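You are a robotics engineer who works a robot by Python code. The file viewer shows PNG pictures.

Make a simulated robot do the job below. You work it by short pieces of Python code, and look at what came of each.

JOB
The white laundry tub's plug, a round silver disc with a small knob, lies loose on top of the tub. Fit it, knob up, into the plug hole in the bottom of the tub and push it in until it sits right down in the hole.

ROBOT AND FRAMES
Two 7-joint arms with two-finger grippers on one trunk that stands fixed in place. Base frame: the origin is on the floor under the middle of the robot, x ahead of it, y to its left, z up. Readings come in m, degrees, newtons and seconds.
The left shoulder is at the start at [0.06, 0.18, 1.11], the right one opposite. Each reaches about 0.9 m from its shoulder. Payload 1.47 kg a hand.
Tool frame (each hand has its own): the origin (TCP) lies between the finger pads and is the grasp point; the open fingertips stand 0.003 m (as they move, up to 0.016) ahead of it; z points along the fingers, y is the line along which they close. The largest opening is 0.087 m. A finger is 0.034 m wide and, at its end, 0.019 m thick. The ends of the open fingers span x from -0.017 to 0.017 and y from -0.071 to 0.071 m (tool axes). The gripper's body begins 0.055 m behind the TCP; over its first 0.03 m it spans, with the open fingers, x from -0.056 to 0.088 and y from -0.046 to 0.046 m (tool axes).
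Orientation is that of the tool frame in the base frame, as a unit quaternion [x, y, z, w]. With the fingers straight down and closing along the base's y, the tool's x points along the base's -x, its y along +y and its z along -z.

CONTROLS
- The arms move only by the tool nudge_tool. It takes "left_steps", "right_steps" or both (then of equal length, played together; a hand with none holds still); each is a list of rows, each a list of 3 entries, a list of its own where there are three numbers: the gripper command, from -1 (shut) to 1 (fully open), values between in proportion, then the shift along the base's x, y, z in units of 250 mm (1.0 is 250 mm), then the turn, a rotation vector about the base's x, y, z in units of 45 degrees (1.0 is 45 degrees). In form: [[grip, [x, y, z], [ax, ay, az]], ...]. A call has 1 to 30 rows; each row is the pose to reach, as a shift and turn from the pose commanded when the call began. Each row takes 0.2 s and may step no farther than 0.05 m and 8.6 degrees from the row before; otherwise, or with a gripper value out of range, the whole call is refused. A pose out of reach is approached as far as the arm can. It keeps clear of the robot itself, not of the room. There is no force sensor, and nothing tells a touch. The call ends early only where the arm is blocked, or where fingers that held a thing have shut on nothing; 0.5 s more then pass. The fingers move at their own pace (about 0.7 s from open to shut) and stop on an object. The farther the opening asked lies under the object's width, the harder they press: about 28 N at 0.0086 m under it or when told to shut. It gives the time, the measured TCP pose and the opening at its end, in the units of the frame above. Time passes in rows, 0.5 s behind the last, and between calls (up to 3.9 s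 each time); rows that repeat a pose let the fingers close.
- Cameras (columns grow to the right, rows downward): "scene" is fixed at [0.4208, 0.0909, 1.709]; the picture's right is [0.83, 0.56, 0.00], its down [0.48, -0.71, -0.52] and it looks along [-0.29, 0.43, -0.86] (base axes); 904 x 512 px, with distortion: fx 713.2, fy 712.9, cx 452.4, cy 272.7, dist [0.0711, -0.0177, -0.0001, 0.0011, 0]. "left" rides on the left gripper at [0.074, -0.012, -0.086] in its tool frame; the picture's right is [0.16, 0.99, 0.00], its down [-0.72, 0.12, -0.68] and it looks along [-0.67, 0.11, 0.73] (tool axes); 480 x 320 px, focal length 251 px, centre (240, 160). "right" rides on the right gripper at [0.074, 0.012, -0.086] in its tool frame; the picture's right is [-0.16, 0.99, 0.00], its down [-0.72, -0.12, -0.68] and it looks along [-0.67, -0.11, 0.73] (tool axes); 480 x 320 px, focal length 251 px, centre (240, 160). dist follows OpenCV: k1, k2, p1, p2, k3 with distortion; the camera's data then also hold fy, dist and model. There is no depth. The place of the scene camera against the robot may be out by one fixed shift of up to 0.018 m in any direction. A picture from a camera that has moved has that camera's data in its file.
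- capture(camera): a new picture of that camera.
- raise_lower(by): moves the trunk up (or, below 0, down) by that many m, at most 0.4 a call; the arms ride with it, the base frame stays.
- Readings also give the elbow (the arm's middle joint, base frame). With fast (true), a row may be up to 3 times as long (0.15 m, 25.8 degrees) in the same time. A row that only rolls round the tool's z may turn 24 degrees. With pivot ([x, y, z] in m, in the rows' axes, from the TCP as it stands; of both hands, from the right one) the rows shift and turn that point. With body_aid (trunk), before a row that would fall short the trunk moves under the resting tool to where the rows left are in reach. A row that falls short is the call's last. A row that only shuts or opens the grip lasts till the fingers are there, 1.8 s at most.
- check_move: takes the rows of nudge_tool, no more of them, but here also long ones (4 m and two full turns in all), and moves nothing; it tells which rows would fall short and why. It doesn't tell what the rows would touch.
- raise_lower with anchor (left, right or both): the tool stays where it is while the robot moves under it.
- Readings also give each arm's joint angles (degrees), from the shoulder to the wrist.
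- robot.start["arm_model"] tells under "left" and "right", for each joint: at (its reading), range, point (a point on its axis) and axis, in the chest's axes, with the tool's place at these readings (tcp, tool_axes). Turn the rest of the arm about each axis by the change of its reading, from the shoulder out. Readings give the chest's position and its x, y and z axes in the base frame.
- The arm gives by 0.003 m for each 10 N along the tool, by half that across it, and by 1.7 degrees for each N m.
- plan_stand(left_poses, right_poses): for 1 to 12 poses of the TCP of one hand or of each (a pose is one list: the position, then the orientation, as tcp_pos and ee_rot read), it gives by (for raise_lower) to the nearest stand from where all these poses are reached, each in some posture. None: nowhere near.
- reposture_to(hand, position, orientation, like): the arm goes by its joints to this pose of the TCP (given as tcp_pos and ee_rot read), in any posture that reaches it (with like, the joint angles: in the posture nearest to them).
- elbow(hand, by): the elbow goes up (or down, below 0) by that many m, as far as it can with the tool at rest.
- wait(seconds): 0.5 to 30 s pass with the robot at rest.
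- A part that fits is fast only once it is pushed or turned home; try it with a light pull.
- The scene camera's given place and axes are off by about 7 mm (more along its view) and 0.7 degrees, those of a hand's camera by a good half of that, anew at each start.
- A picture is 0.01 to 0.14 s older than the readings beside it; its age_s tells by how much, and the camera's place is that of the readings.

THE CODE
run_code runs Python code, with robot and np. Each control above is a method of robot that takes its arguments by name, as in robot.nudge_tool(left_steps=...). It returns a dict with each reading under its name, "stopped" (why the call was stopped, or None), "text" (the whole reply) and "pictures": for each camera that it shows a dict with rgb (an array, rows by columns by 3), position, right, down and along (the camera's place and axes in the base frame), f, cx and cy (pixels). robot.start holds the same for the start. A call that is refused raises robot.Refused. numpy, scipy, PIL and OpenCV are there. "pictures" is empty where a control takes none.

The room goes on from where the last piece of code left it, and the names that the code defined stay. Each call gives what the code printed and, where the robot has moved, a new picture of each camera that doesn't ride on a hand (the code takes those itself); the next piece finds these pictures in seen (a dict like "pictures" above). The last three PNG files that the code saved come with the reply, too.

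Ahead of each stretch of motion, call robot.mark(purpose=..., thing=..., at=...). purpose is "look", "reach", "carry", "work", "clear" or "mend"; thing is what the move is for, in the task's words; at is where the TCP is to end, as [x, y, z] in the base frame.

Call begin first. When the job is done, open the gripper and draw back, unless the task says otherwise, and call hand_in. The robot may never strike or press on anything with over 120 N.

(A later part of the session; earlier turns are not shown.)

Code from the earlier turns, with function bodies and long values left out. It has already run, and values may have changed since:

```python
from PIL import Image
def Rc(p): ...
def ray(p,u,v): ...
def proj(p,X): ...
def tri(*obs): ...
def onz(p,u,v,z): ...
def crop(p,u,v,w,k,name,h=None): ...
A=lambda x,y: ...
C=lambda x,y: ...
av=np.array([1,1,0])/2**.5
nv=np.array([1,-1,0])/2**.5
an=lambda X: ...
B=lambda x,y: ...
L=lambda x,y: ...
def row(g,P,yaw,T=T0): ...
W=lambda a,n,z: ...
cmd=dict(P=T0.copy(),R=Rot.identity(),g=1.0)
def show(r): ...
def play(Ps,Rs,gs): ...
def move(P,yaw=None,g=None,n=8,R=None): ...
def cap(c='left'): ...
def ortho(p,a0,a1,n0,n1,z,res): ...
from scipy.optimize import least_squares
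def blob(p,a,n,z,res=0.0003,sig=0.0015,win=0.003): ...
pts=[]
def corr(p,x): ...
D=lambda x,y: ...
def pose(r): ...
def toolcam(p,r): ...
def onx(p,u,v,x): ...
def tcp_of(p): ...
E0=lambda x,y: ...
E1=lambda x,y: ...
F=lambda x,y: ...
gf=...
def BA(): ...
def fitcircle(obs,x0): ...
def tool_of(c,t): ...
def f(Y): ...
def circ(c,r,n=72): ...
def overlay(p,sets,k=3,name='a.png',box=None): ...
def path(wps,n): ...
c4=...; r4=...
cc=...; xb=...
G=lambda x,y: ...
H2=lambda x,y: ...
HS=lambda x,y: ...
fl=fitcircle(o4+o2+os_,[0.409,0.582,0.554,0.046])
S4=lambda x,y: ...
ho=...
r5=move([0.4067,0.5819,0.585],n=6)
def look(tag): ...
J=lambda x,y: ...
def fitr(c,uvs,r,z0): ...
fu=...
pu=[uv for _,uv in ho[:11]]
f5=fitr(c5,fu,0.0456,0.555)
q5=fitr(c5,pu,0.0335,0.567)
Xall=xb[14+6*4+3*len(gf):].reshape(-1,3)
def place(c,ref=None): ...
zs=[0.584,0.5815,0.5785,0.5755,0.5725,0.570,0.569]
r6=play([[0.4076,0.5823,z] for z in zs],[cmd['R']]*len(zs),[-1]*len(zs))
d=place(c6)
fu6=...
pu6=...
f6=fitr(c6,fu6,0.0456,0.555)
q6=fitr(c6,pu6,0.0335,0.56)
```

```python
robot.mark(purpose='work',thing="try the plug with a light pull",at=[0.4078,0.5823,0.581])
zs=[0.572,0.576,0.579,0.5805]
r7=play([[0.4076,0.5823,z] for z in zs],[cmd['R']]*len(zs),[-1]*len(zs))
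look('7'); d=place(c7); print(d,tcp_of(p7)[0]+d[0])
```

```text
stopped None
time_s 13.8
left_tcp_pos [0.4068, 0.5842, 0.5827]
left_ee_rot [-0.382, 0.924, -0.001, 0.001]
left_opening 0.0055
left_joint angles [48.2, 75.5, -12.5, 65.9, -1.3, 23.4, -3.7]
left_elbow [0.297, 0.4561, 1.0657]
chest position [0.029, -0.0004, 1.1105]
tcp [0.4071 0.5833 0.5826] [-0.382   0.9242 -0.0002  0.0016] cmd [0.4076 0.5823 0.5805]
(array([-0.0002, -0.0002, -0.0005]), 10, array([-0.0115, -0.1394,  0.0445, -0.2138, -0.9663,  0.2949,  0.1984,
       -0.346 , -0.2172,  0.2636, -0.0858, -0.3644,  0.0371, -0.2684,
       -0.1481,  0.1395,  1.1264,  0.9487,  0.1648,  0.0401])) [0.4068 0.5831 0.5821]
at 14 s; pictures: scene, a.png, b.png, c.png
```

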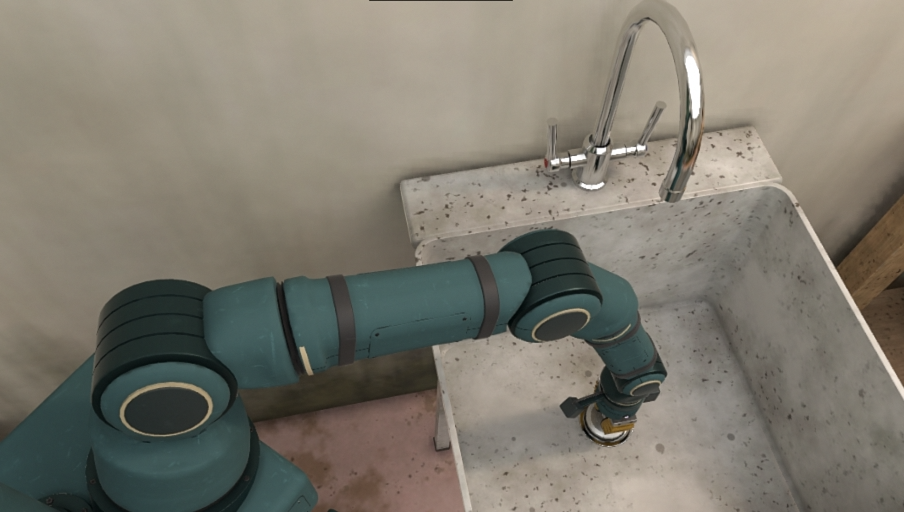

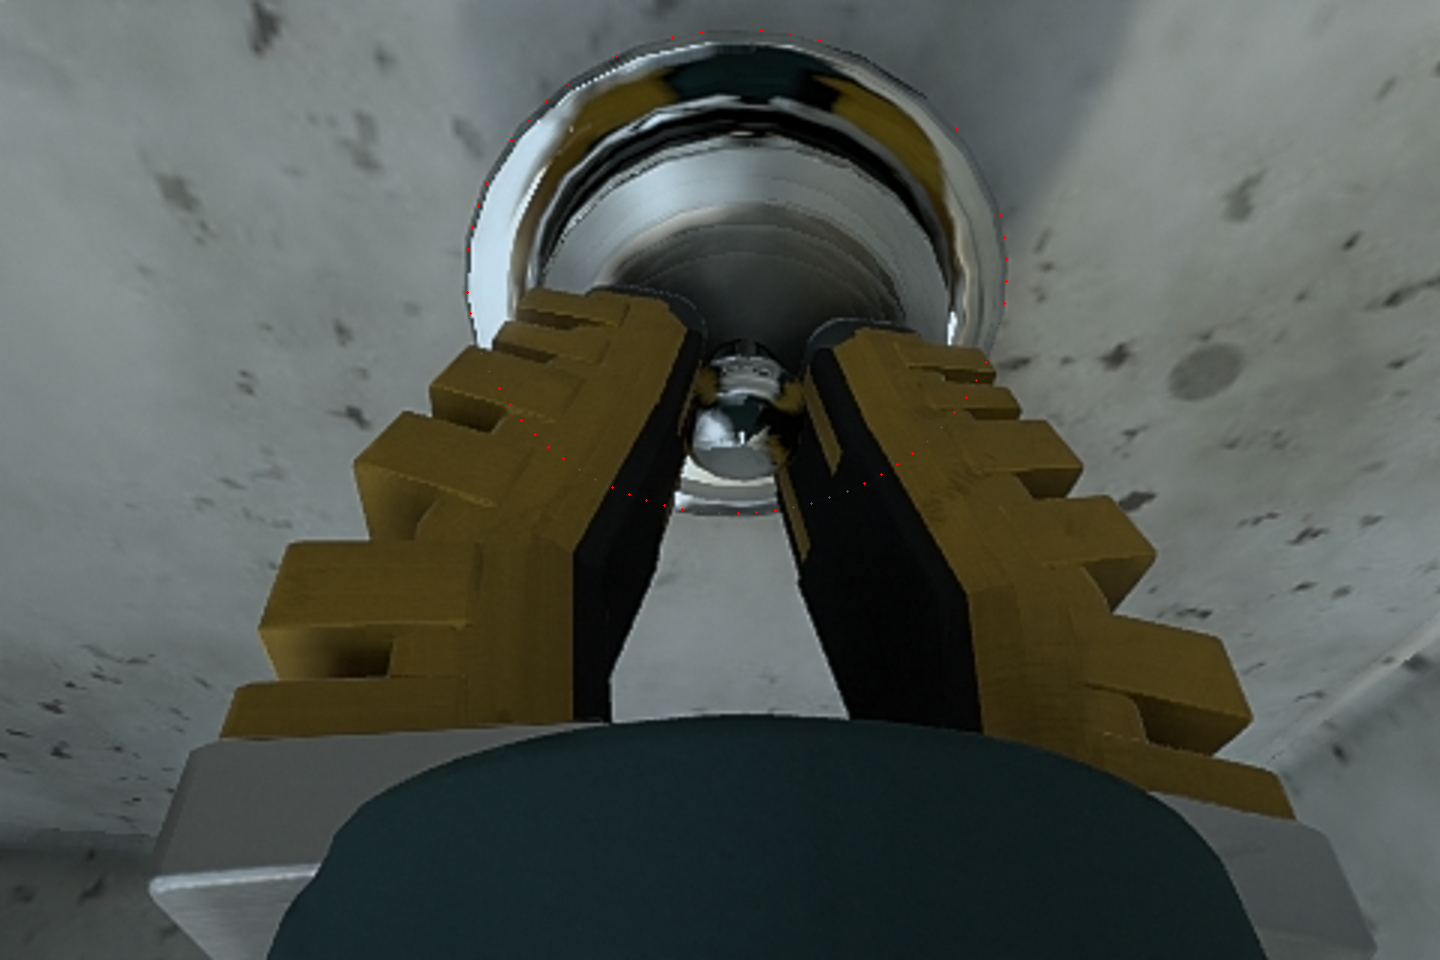

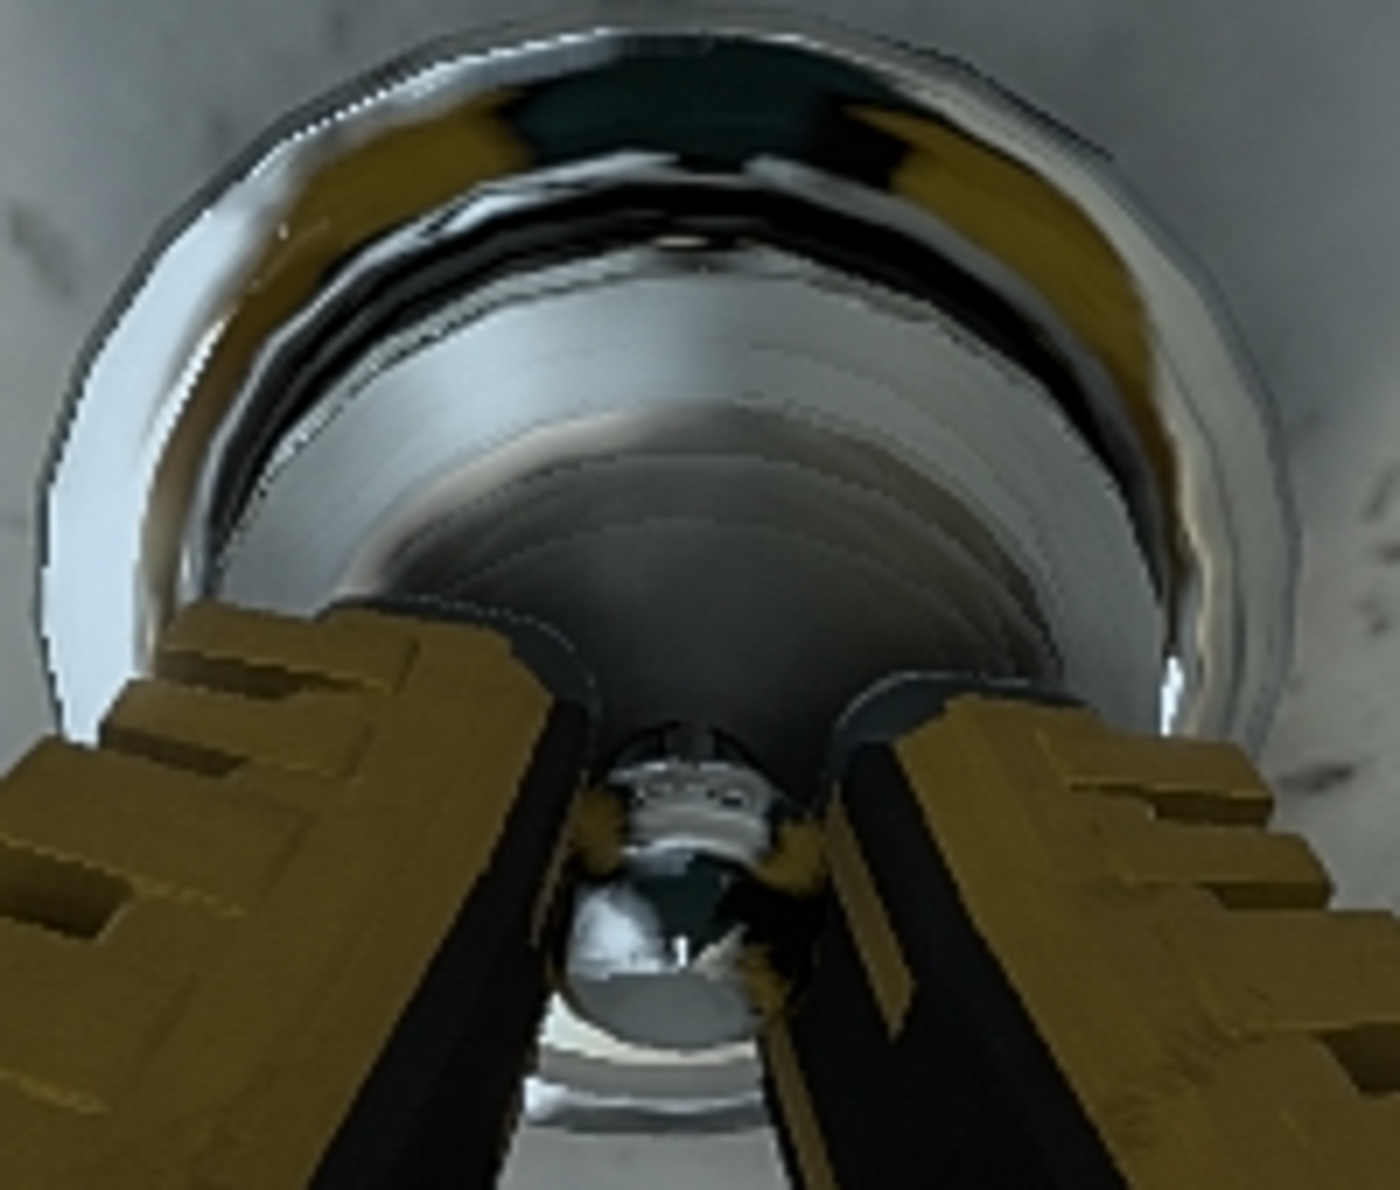

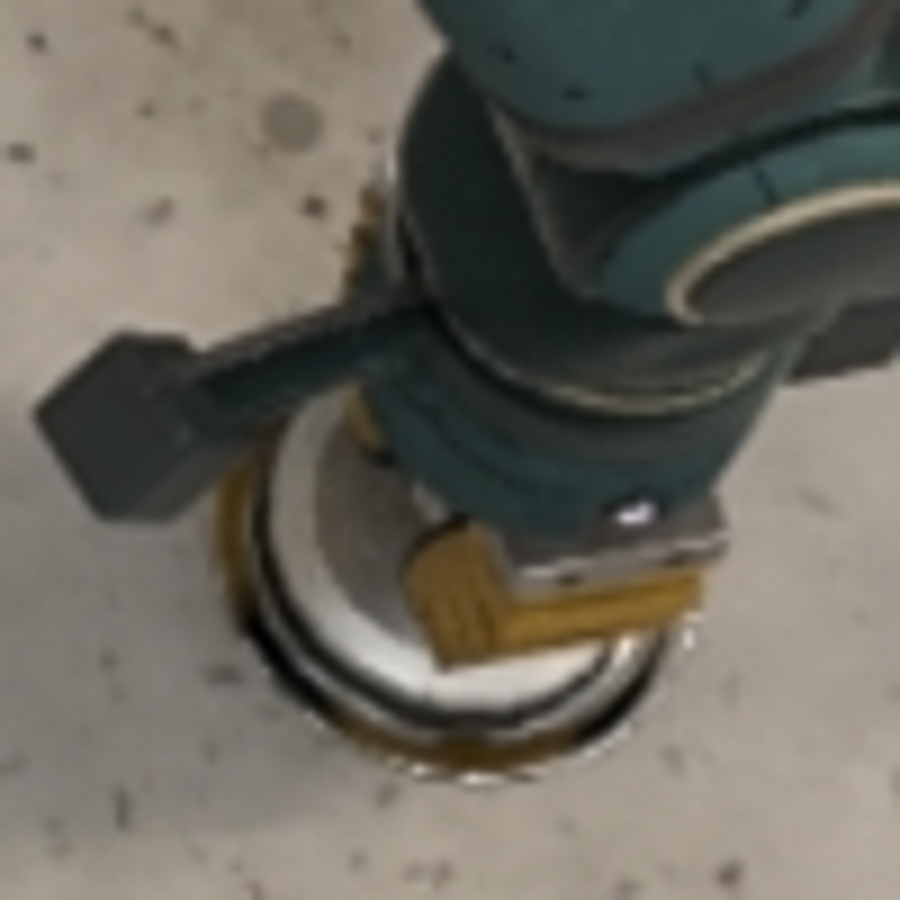

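```python
fu7=[J(*q) for q in [(58,735),(38,620),(40,480),(82,360),(165,225),(290,118),(450,40),(700,6),(920,48),(1085,142),(1205,275),(1275,405),(1301,540),(1290,680),(1262,760),(640,1130)]]
pu7=[J(*q) for q in [(213,595),(265,492),(385,375),(540,300),(700,272),(850,288),(1000,362),(1105,470),(1160,600),(1163,720),(650,1088)]]
f7=fitr(c7,fu7,0.0456,0.555); q7=fitr(c7,pu7,0.0335,0.56); print(f7,q7,an(f7[0]-q7[0]))
for nm,c,p,q in [('5',c5,p5,q5),('6',c6,p6,q6),('7',c7,p7,q7)]:
    T,R=tcp_of(p); print(nm,R.T@(q[0]-T))
for r in (r4,r5,r6,r7): print(r['text'][:300].replace('\n',' | '))
ims=[]
for c,f_ in [(c4,fl),(c5,f5),(c6,f6),(c7,f7)]:
    a_=an(f_[0][:3]); ims.append(ortho(c,a_[0]-0.052,a_[0]+0.0519,a_[1]-0.052,a_[1]+0.0519,0.5575,0.0002))
Image.fromarray(np.vstack([np.hstack(ims[:2]),np.hstack(ims[2:])])).save('a.png')
```

```text
(array([0.4076, 0.5827, 0.5553]), 0.19) (array([0.4065, 0.5837, 0.5621]), 0.3) [ 0.0001  0.0015 -0.0068]
5 [0.0003 0.0005 0.02  ]
6 [0.0004 0.0007 0.0188]
7 [0.0002 0.0007 0.0205]
time_s: 9.5 | left_tcp_pos: [0.4093, 0.582, 0.6187] | left_ee_rot: [-0.382, 0.924, -0.002, 0.002] | left_opening: 0.0052 | left_joint angles: [46.5, 69.9, -13.0, 71.9, -1.4, 23.2, -3.3] | left_elbow: [0.2974, 0.4583, 1.1062] | right_tcp_pos: [0.5464, 0.0716, 1.1481] | right_ee_rot: [0.0, 1.0, 0.0, 0.0] | right_open
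time_s: 10.9 | left_tcp_pos: [0.4078, 0.582, 0.5867] | left_ee_rot: [-0.382, 0.924, -0.002, 0.002] | left_opening: 0.0052 | left_joint angles: [47.9, 74.7, -12.6, 67.0, -1.3, 23.0, -3.6] | left_elbow: [0.2966, 0.4578, 1.0719] | right_tcp_pos: [0.5464, 0.0718, 1.148] | right_ee_rot: [0.0, 1.0, 0.0, 0.0] | right_open
time_s: 12.6 | left_tcp_pos: [0.4093, 0.5831, 0.5766] | left_ee_rot: [-0.379, 0.925, -0.001, 0.004] | left_opening: 0.0115 | left_joint angles: [48.4, 76.7, -12.4, 64.2, -1.3, 23.7, -3.8] | left_elbow: [0.2941, 0.4555, 1.0612] | right_tcp_pos: [0.5453, 0.0697, 1.1477] | right_ee_rot: [0.0, 1.0, 0.0, 0.0] | right_op
time_s: 13.8 | left_tcp_pos: [0.4068, 0.5842, 0.5827] | left_ee_rot: [-0.382, 0.924, -0.001, 0.001] | left_opening: 0.0055 | left_joint angles: [48.2, 75.5, -12.5, 65.9, -1.3, 23.4, -3.7] | left_elbow: [0.297, 0.4561, 1.0657] | right_tcp_pos: [0.5463, 0.0707, 1.1477] | right_ee_rot: [0.0, 1.0, 0.0, 0.0] | right_ope
at 14 s; pictures: a.png
```

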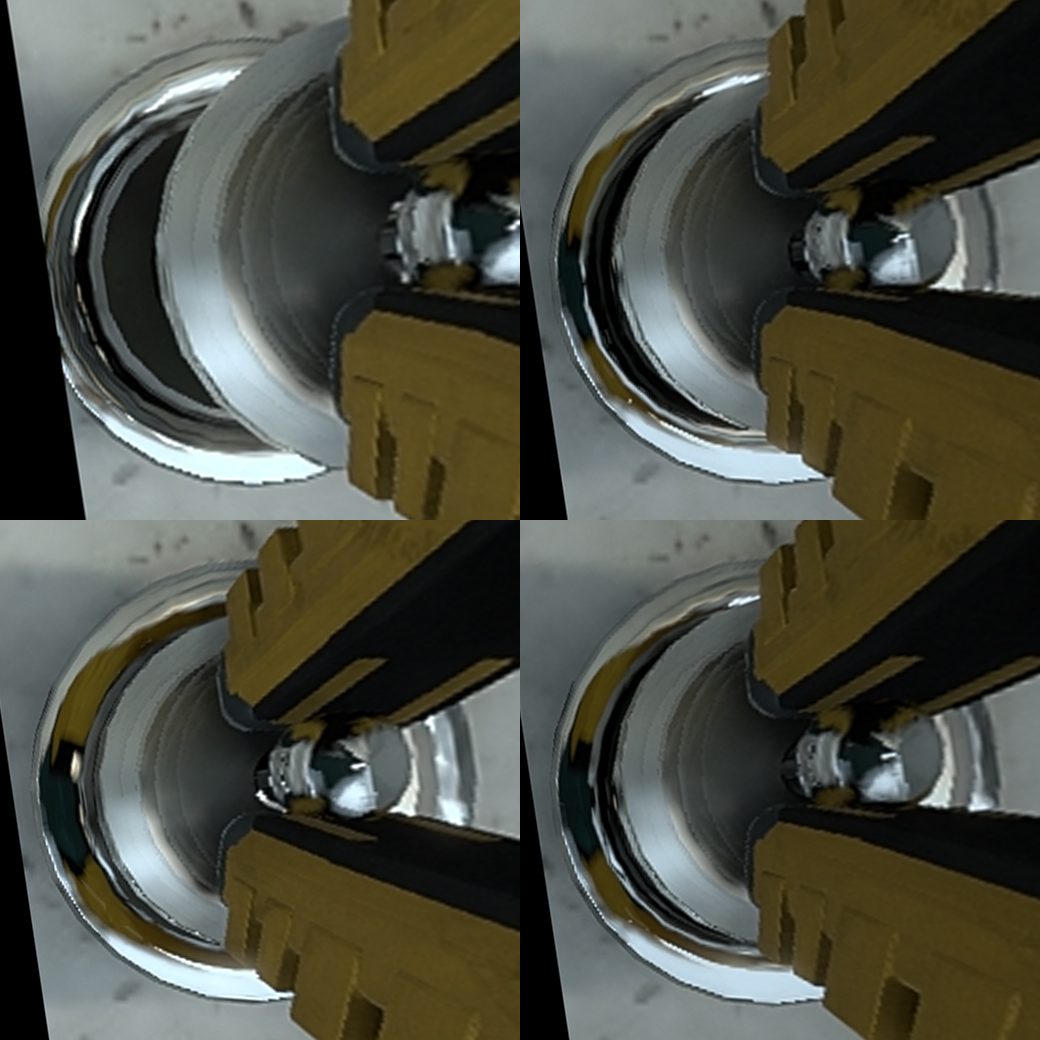

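```python
robot.mark(purpose='work',thing="lift the plug clear and press it home again",at=[0.4078,0.5823,0.576])
xy=np.array([0.4076,0.5823,0])+0.0006*nv-0.0003*av
zs=[0.586,0.592,0.593,0.589,0.584,0.580,0.5765,0.573,0.569,0.5655,0.563,0.562]
r8=play([[xy[0],xy[1],z] for z in zs],[cmd['R']]*len(zs),[-1]*len(zs))
look('8'); d=place(c8); print(d,tcp_of(p8)[0]+d[0])
```

```text
stopped None
time_s 16.5
left_tcp_pos [0.4076, 0.5833, 0.5721]
left_ee_rot [-0.381, 0.924, -0.001, 0.002]
left_opening 0.0131
left_joint angles [48.6, 77.8, -12.4, 62.8, -1.2, 24.2, -3.8]
left_elbow [0.2956, 0.4539, 1.0511]
chest position [0.0271, -0.0021, 1.1096]
tcp [0.4083 0.5815 0.5702] [-0.3818  0.9242 -0.0004  0.0009] cmd [0.4078 0.5817 0.562 ]
(array([-0.0004,  0.0014,  0.0009]), 9, array([-0.2279,  0.248 ,  0.1354,  0.1368, -0.0675, -0.0243,  0.4474,
       -0.3258, -0.4836,  0.1506, -0.2629, -0.5381, -0.8376,  0.0339,
        0.3426,  0.7361,  2.1343, -2.5592])) [0.4079 0.5829 0.5711]
at 17 s; pictures: scene, a.png, b.png, c.png
```

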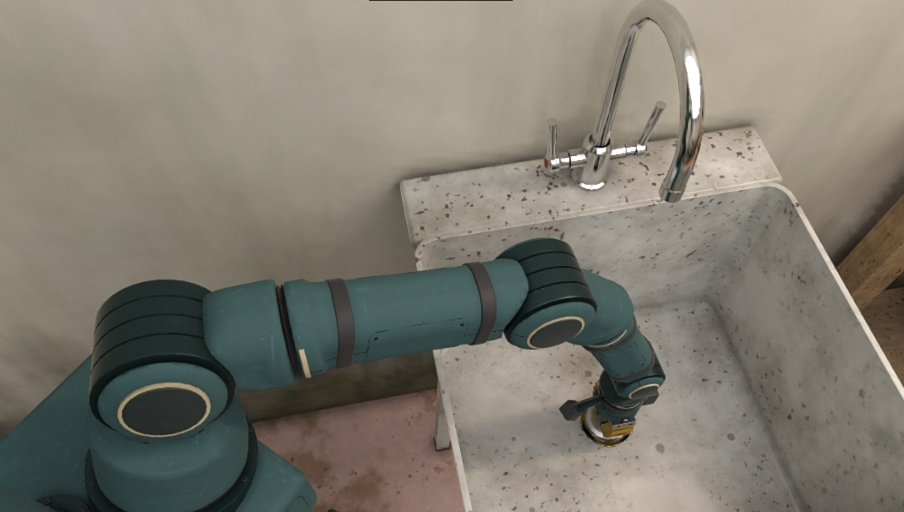

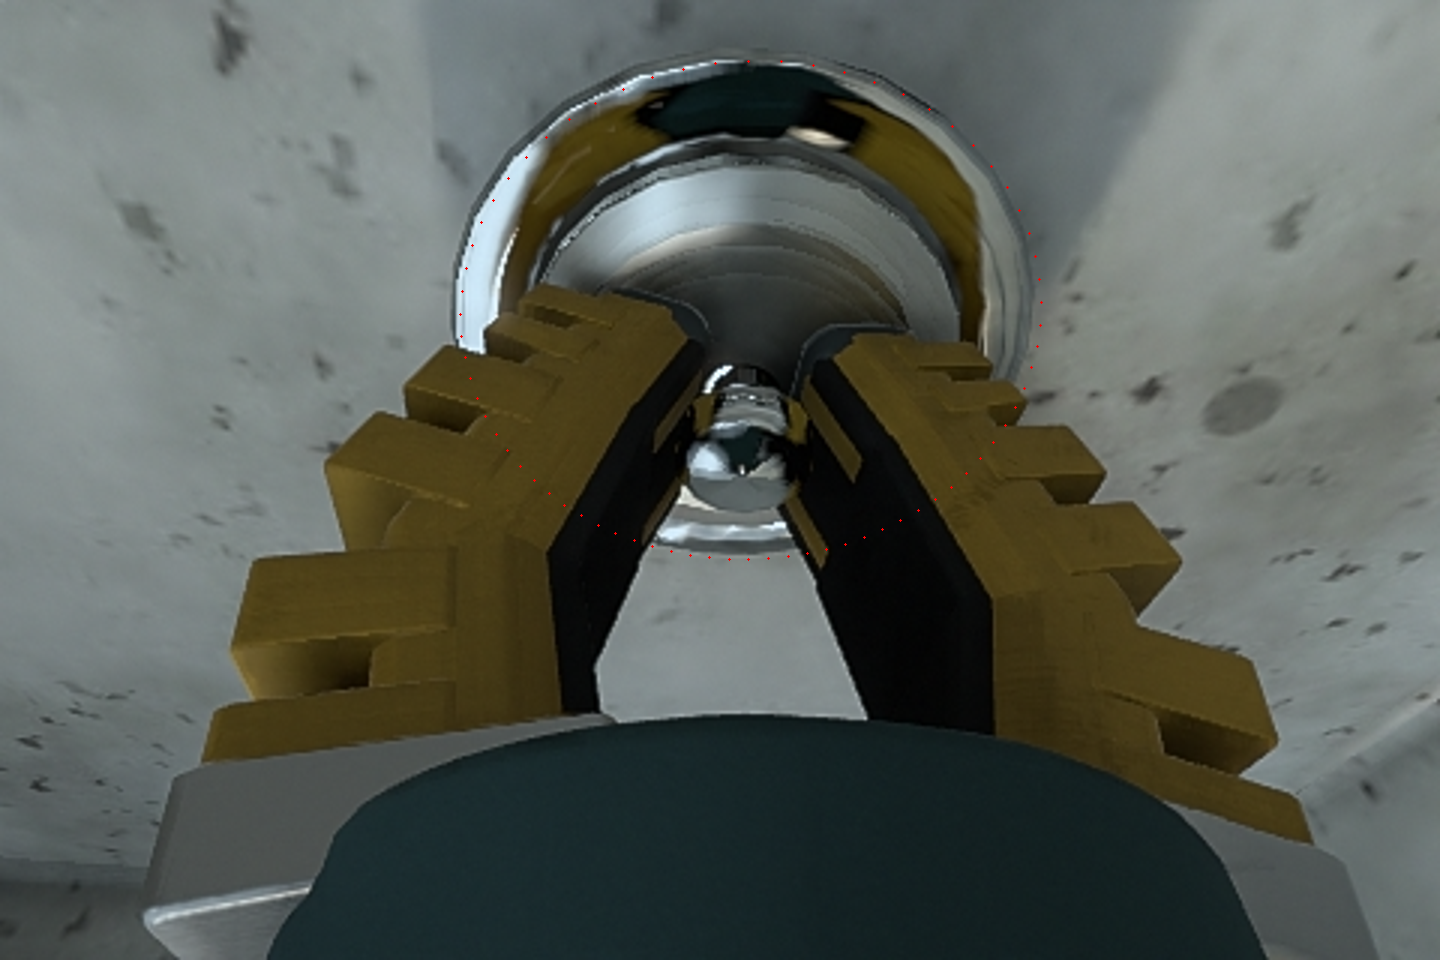

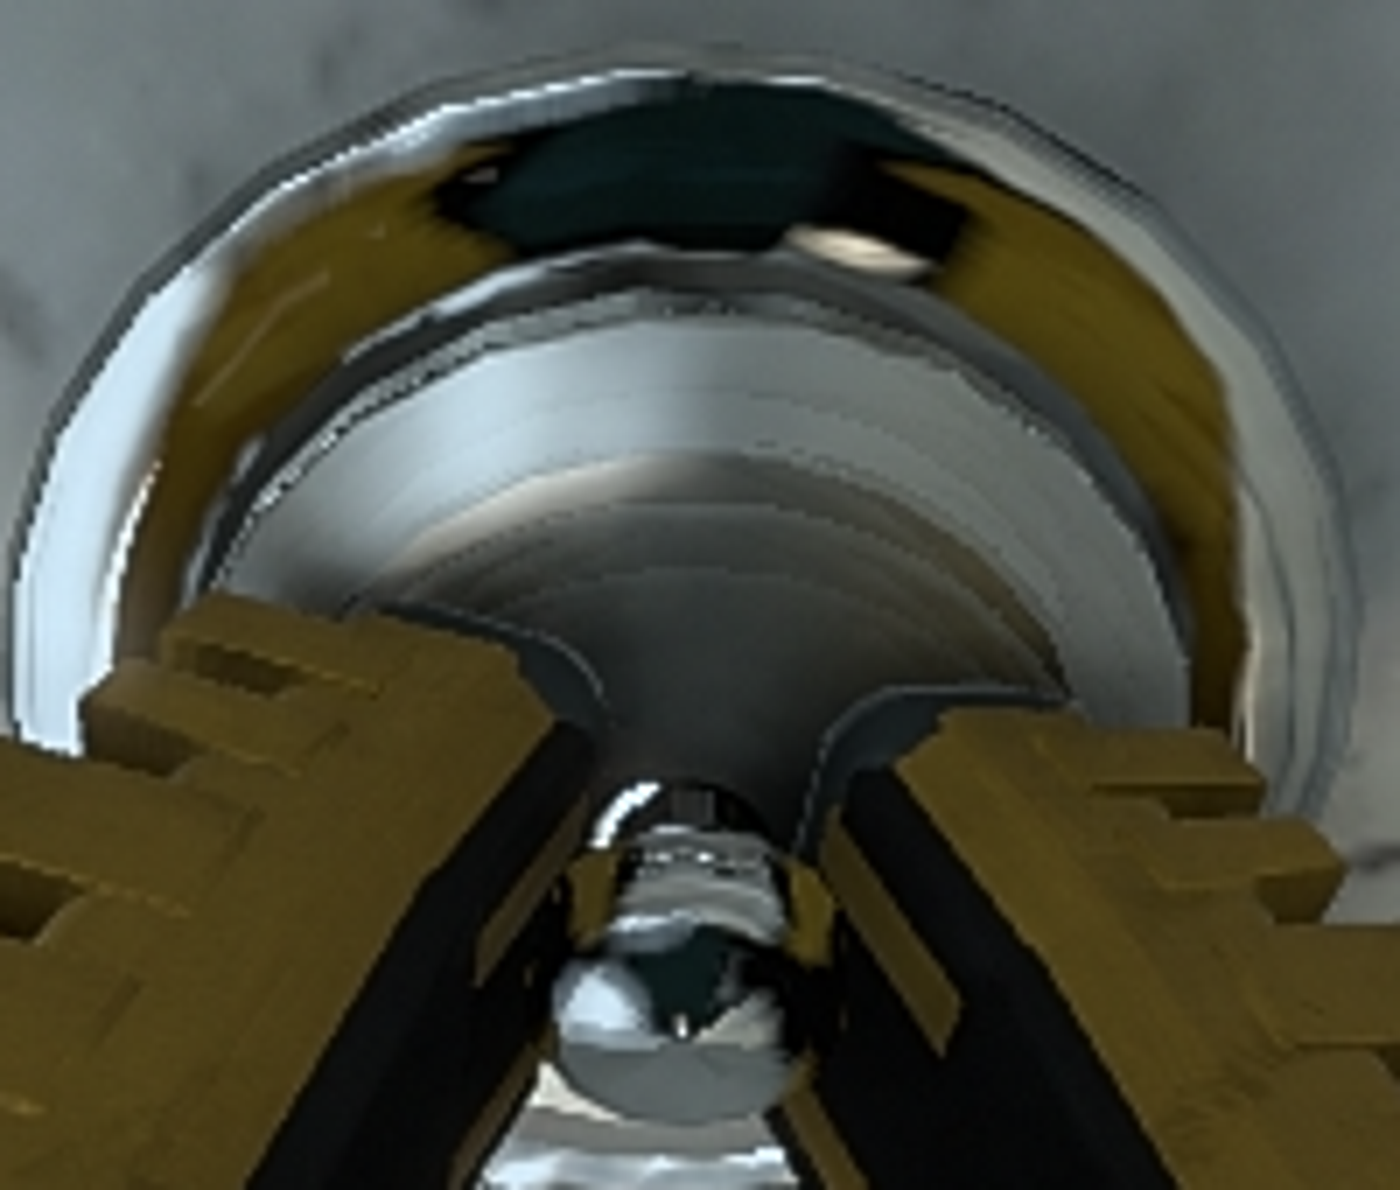

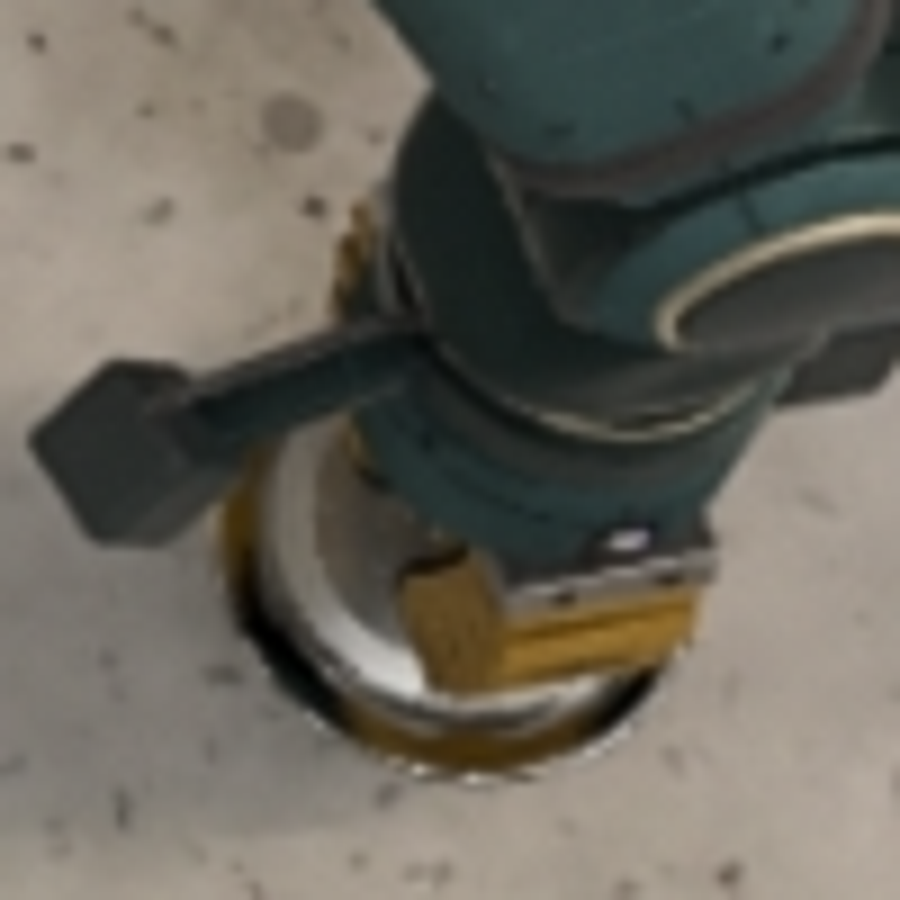

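```python
fu8=[J(*q) for q in [(10,730),(5,560),(45,425),(125,290),(255,170),(430,85),(690,42),(930,75),(1120,175),(1255,315),(1335,470),(1362,600),(1352,730),(1325,815)]]+[(735/3,554/3)]
pu8=[J(*q) for q in [(215,585),(275,510),(390,410),(540,342),(700,317),(850,332),(1000,402),(1110,515),(1185,655),(1190,720),(650,1150)]]
f8=fitr(c8,fu8,0.0456,0.555); q8=fitr(c8,pu8,0.0335,0.56); print(f8,q8,an(f8[0]-q8[0]))
T,R=tcp_of(p8); print(R.T@(q8[0]-T))
ims=[]
for c,f_ in [(c6,f6),(c8,f8)]:
    a_=an(f_[0][:3]); ims.append(ortho(c,a_[0]-0.052,a_[0]+0.05195,a_[1]-0.052,a_[1]+0.05195,a_[2]+0.003,0.00013))
Image.fromarray(np.hstack(ims)).save('a.png')
Image.fromarray(np.hstack([np.array(crop(q,606,420,32,10,'b.png')) for q in (sc6,sc7,sc8)])).save('b.png')
```

```text
(array([0.4079, 0.5808, 0.5543]), 0.13) (array([0.4079, 0.582 , 0.5567]), 0.3) [-0.0008  0.0009 -0.0024]
[0.     0.0006 0.0135]
at 17 s; pictures: a.png, b.png
```

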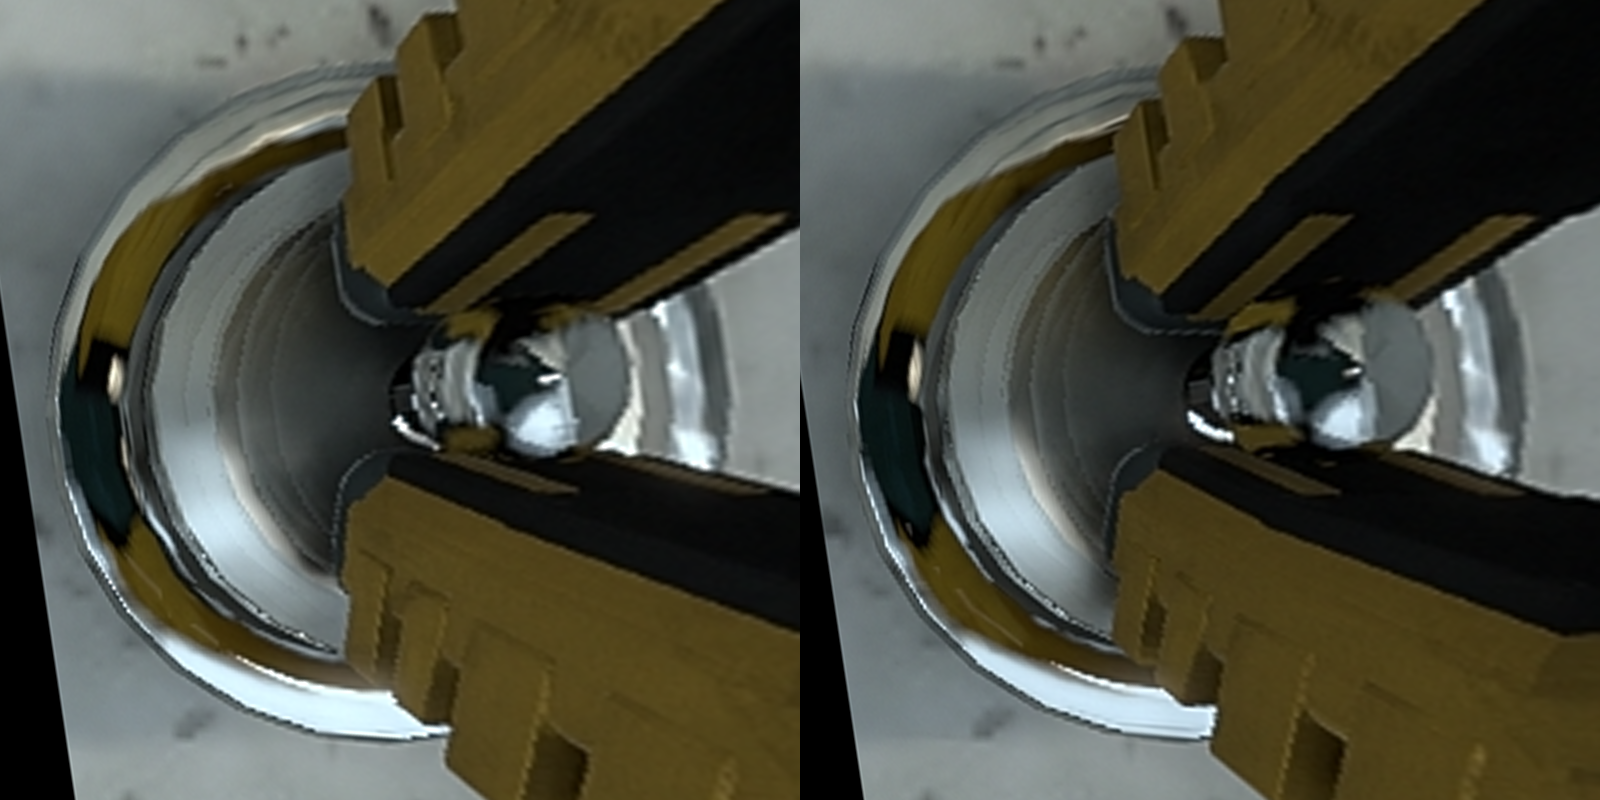

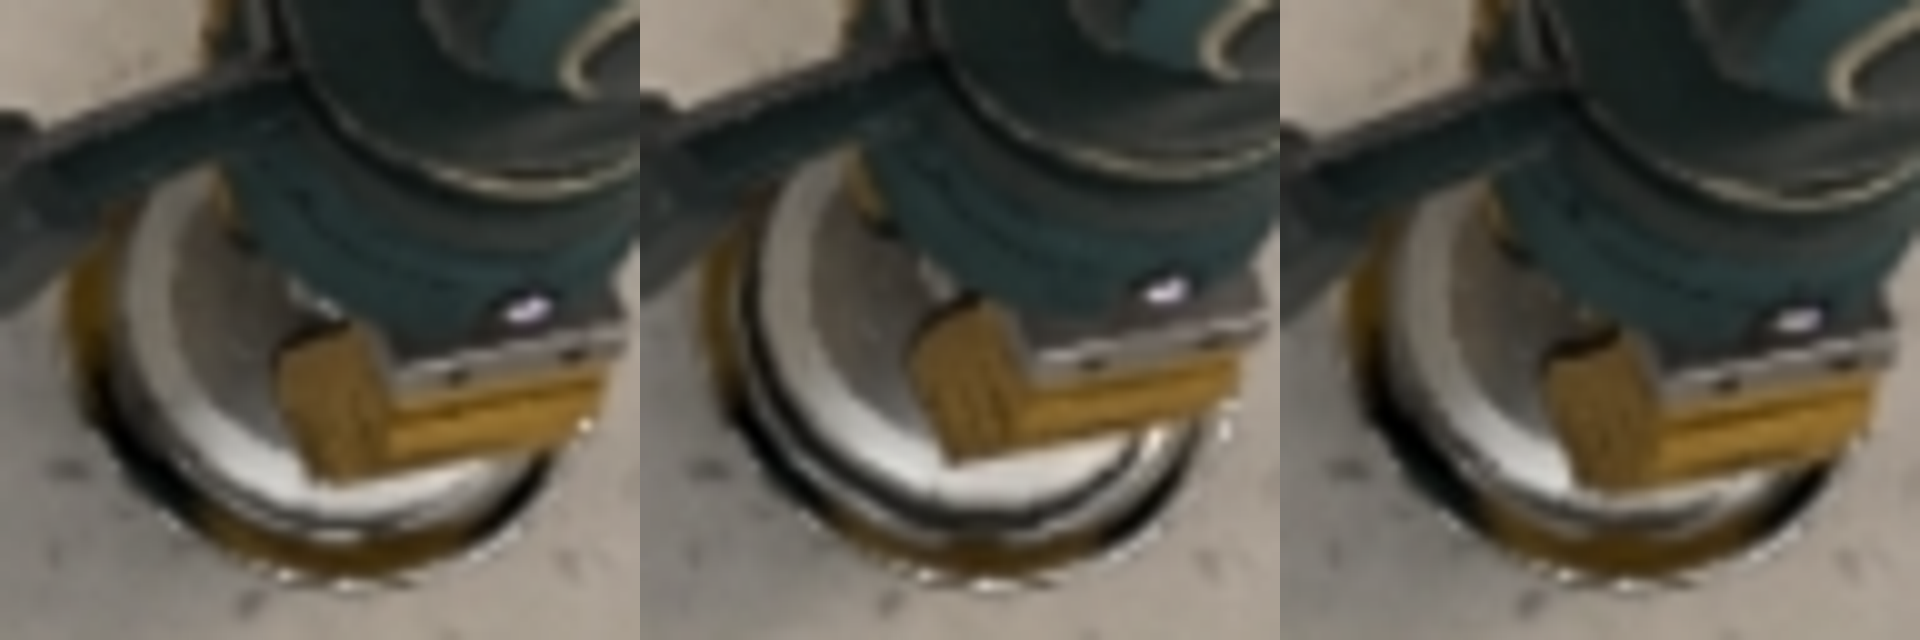

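```python
robot.mark(purpose='work',thing="press the plug home",at=[0.4078,0.5823,0.569])
zs=[0.5595,0.557,0.555,0.554]
r9=play([[xy[0],xy[1],z] for z in zs],[cmd['R']]*len(zs),[-1]*len(zs))
look('9'); d=place(c9); print(d,tcp_of(p9)[0]+d[0])
```

```text
stopped None
time_s 17.4
left_tcp_pos [0.4086, 0.5841, 0.5704]
left_ee_rot [-0.381, 0.924, 0.001, 0.003]
left_opening 0.0139
left_joint angles [48.7, 78.1, -12.4, 62.3, -1.2, 24.2, -3.7]
left_elbow [0.2933, 0.4531, 1.0489]
chest position [0.0277, -0.0013, 1.1112]
tcp [0.4085 0.5818 0.5713] [-0.3814  0.9244  0.0001  0.0034] cmd [0.4078 0.5817 0.554 ]
(array([-0.0006,  0.0015, -0.001 ]), 9, array([-0.2953,  0.1113, -0.2615,  0.0169,  0.0611, -0.0778, -0.0989,
       -0.1443, -0.3724,  0.3784,  1.0513, -0.5108, -0.0407, -0.1279,
        0.2625,  0.7507,  3.8539, -0.9384])) [0.4079 0.5833 0.5704]
at 17 s; pictures: scene, a.png, b.png, c.png
```

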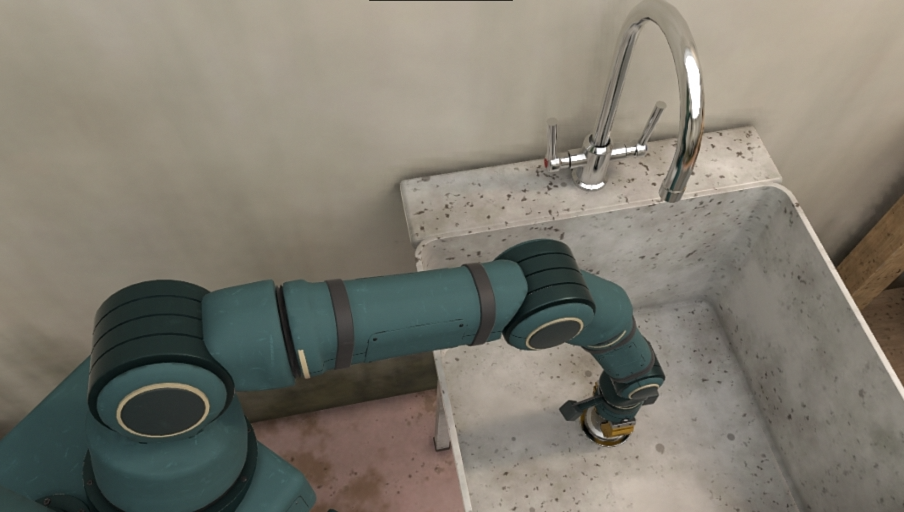

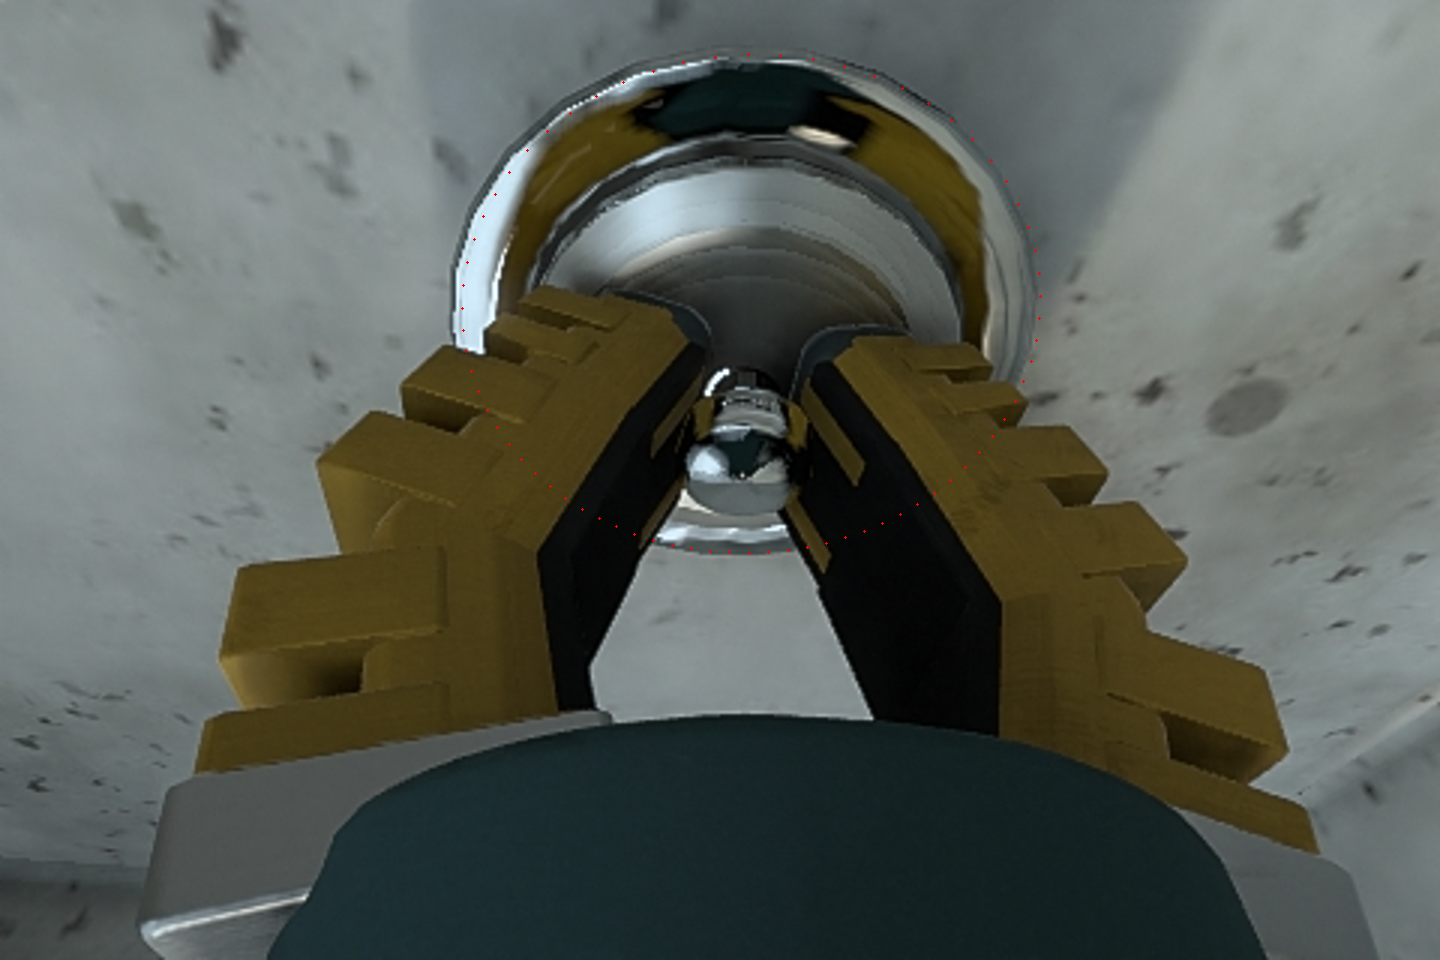

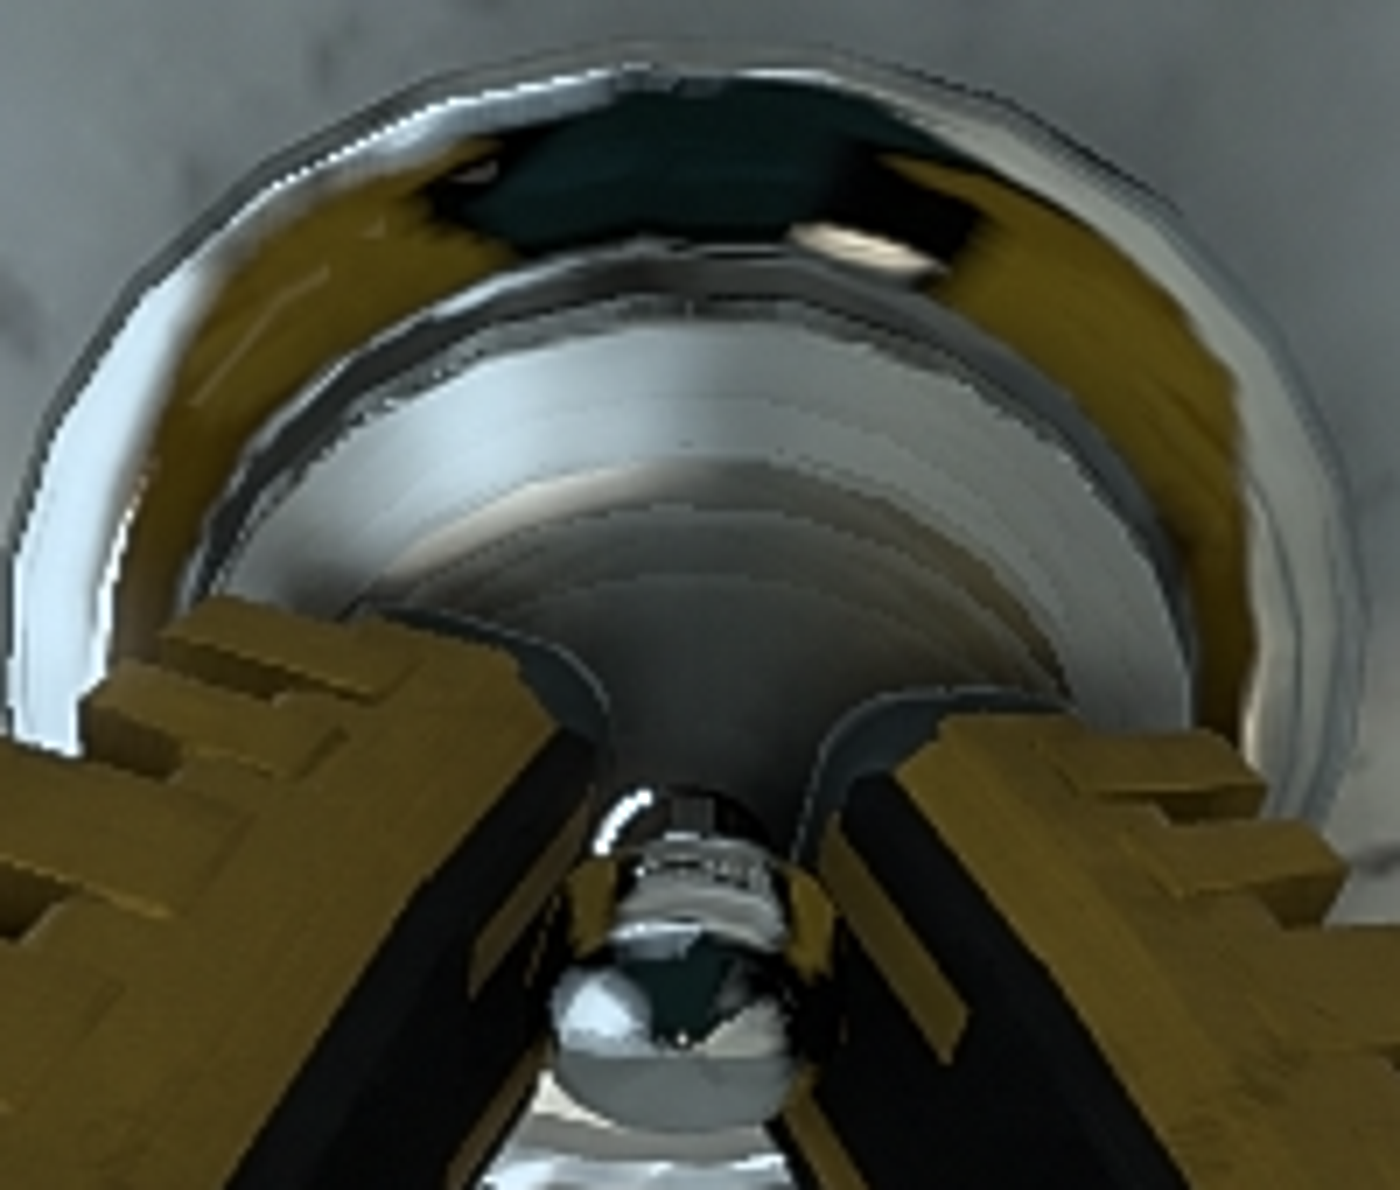

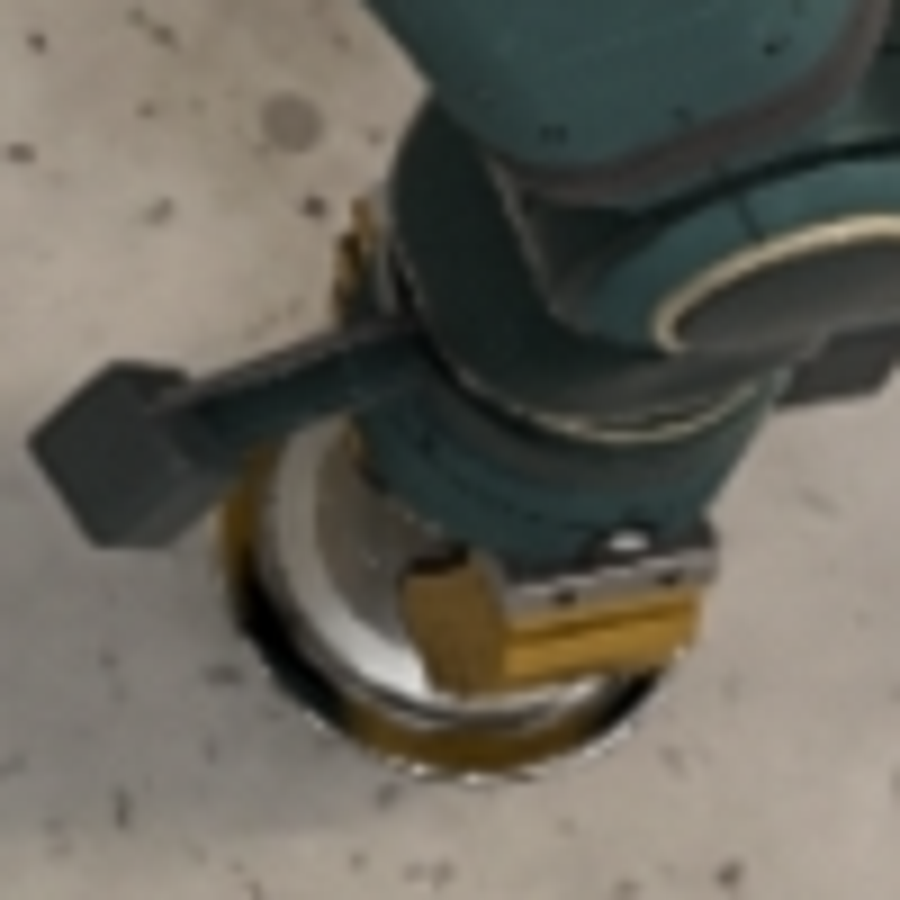

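```python
robot.mark(purpose='work',thing="try the plug with a light pull",at=[0.4078,0.5823,0.574])
zs=[0.558,0.564,0.569,0.5715,0.5725]
r10=play([[xy[0],xy[1],z] for z in zs],[cmd['R']]*len(zs),[-1]*len(zs))
look('10'); d=place(c10); print(d,tcp_of(p10)[0]+d[0])
```

```text
stopped None
time_s 18.7
left_tcp_pos [0.4075, 0.5824, 0.5741]
left_ee_rot [-0.382, 0.924, -0.002, 0.002]
left_opening 0.0101
left_joint angles [48.5, 77.1, -12.5, 63.7, -1.2, 23.9, -3.7]
left_elbow [0.2947, 0.458, 1.058]
chest position [0.03, -0.0006, 1.11]
tcp [0.4079 0.583  0.5738] [-0.3817  0.9243 -0.0015  0.0016] cmd [0.4078 0.5817 0.5725]
(array([ 0.0001,  0.0005, -0.0006]), 10, array([-0.1675,  0.1241, -0.1015, -0.0206, -0.5193,  0.2804, -0.0331,
       -0.0508,  0.1183,  0.4414,  0.6955, -0.2165,  0.1192, -0.0065,
        0.1844,  0.3918, -5.701 , -3.231 ,  3.1839, -1.2629])) [0.408  0.5835 0.5731]
at 19 s; pictures: scene, a.png, b.png, c.png
```

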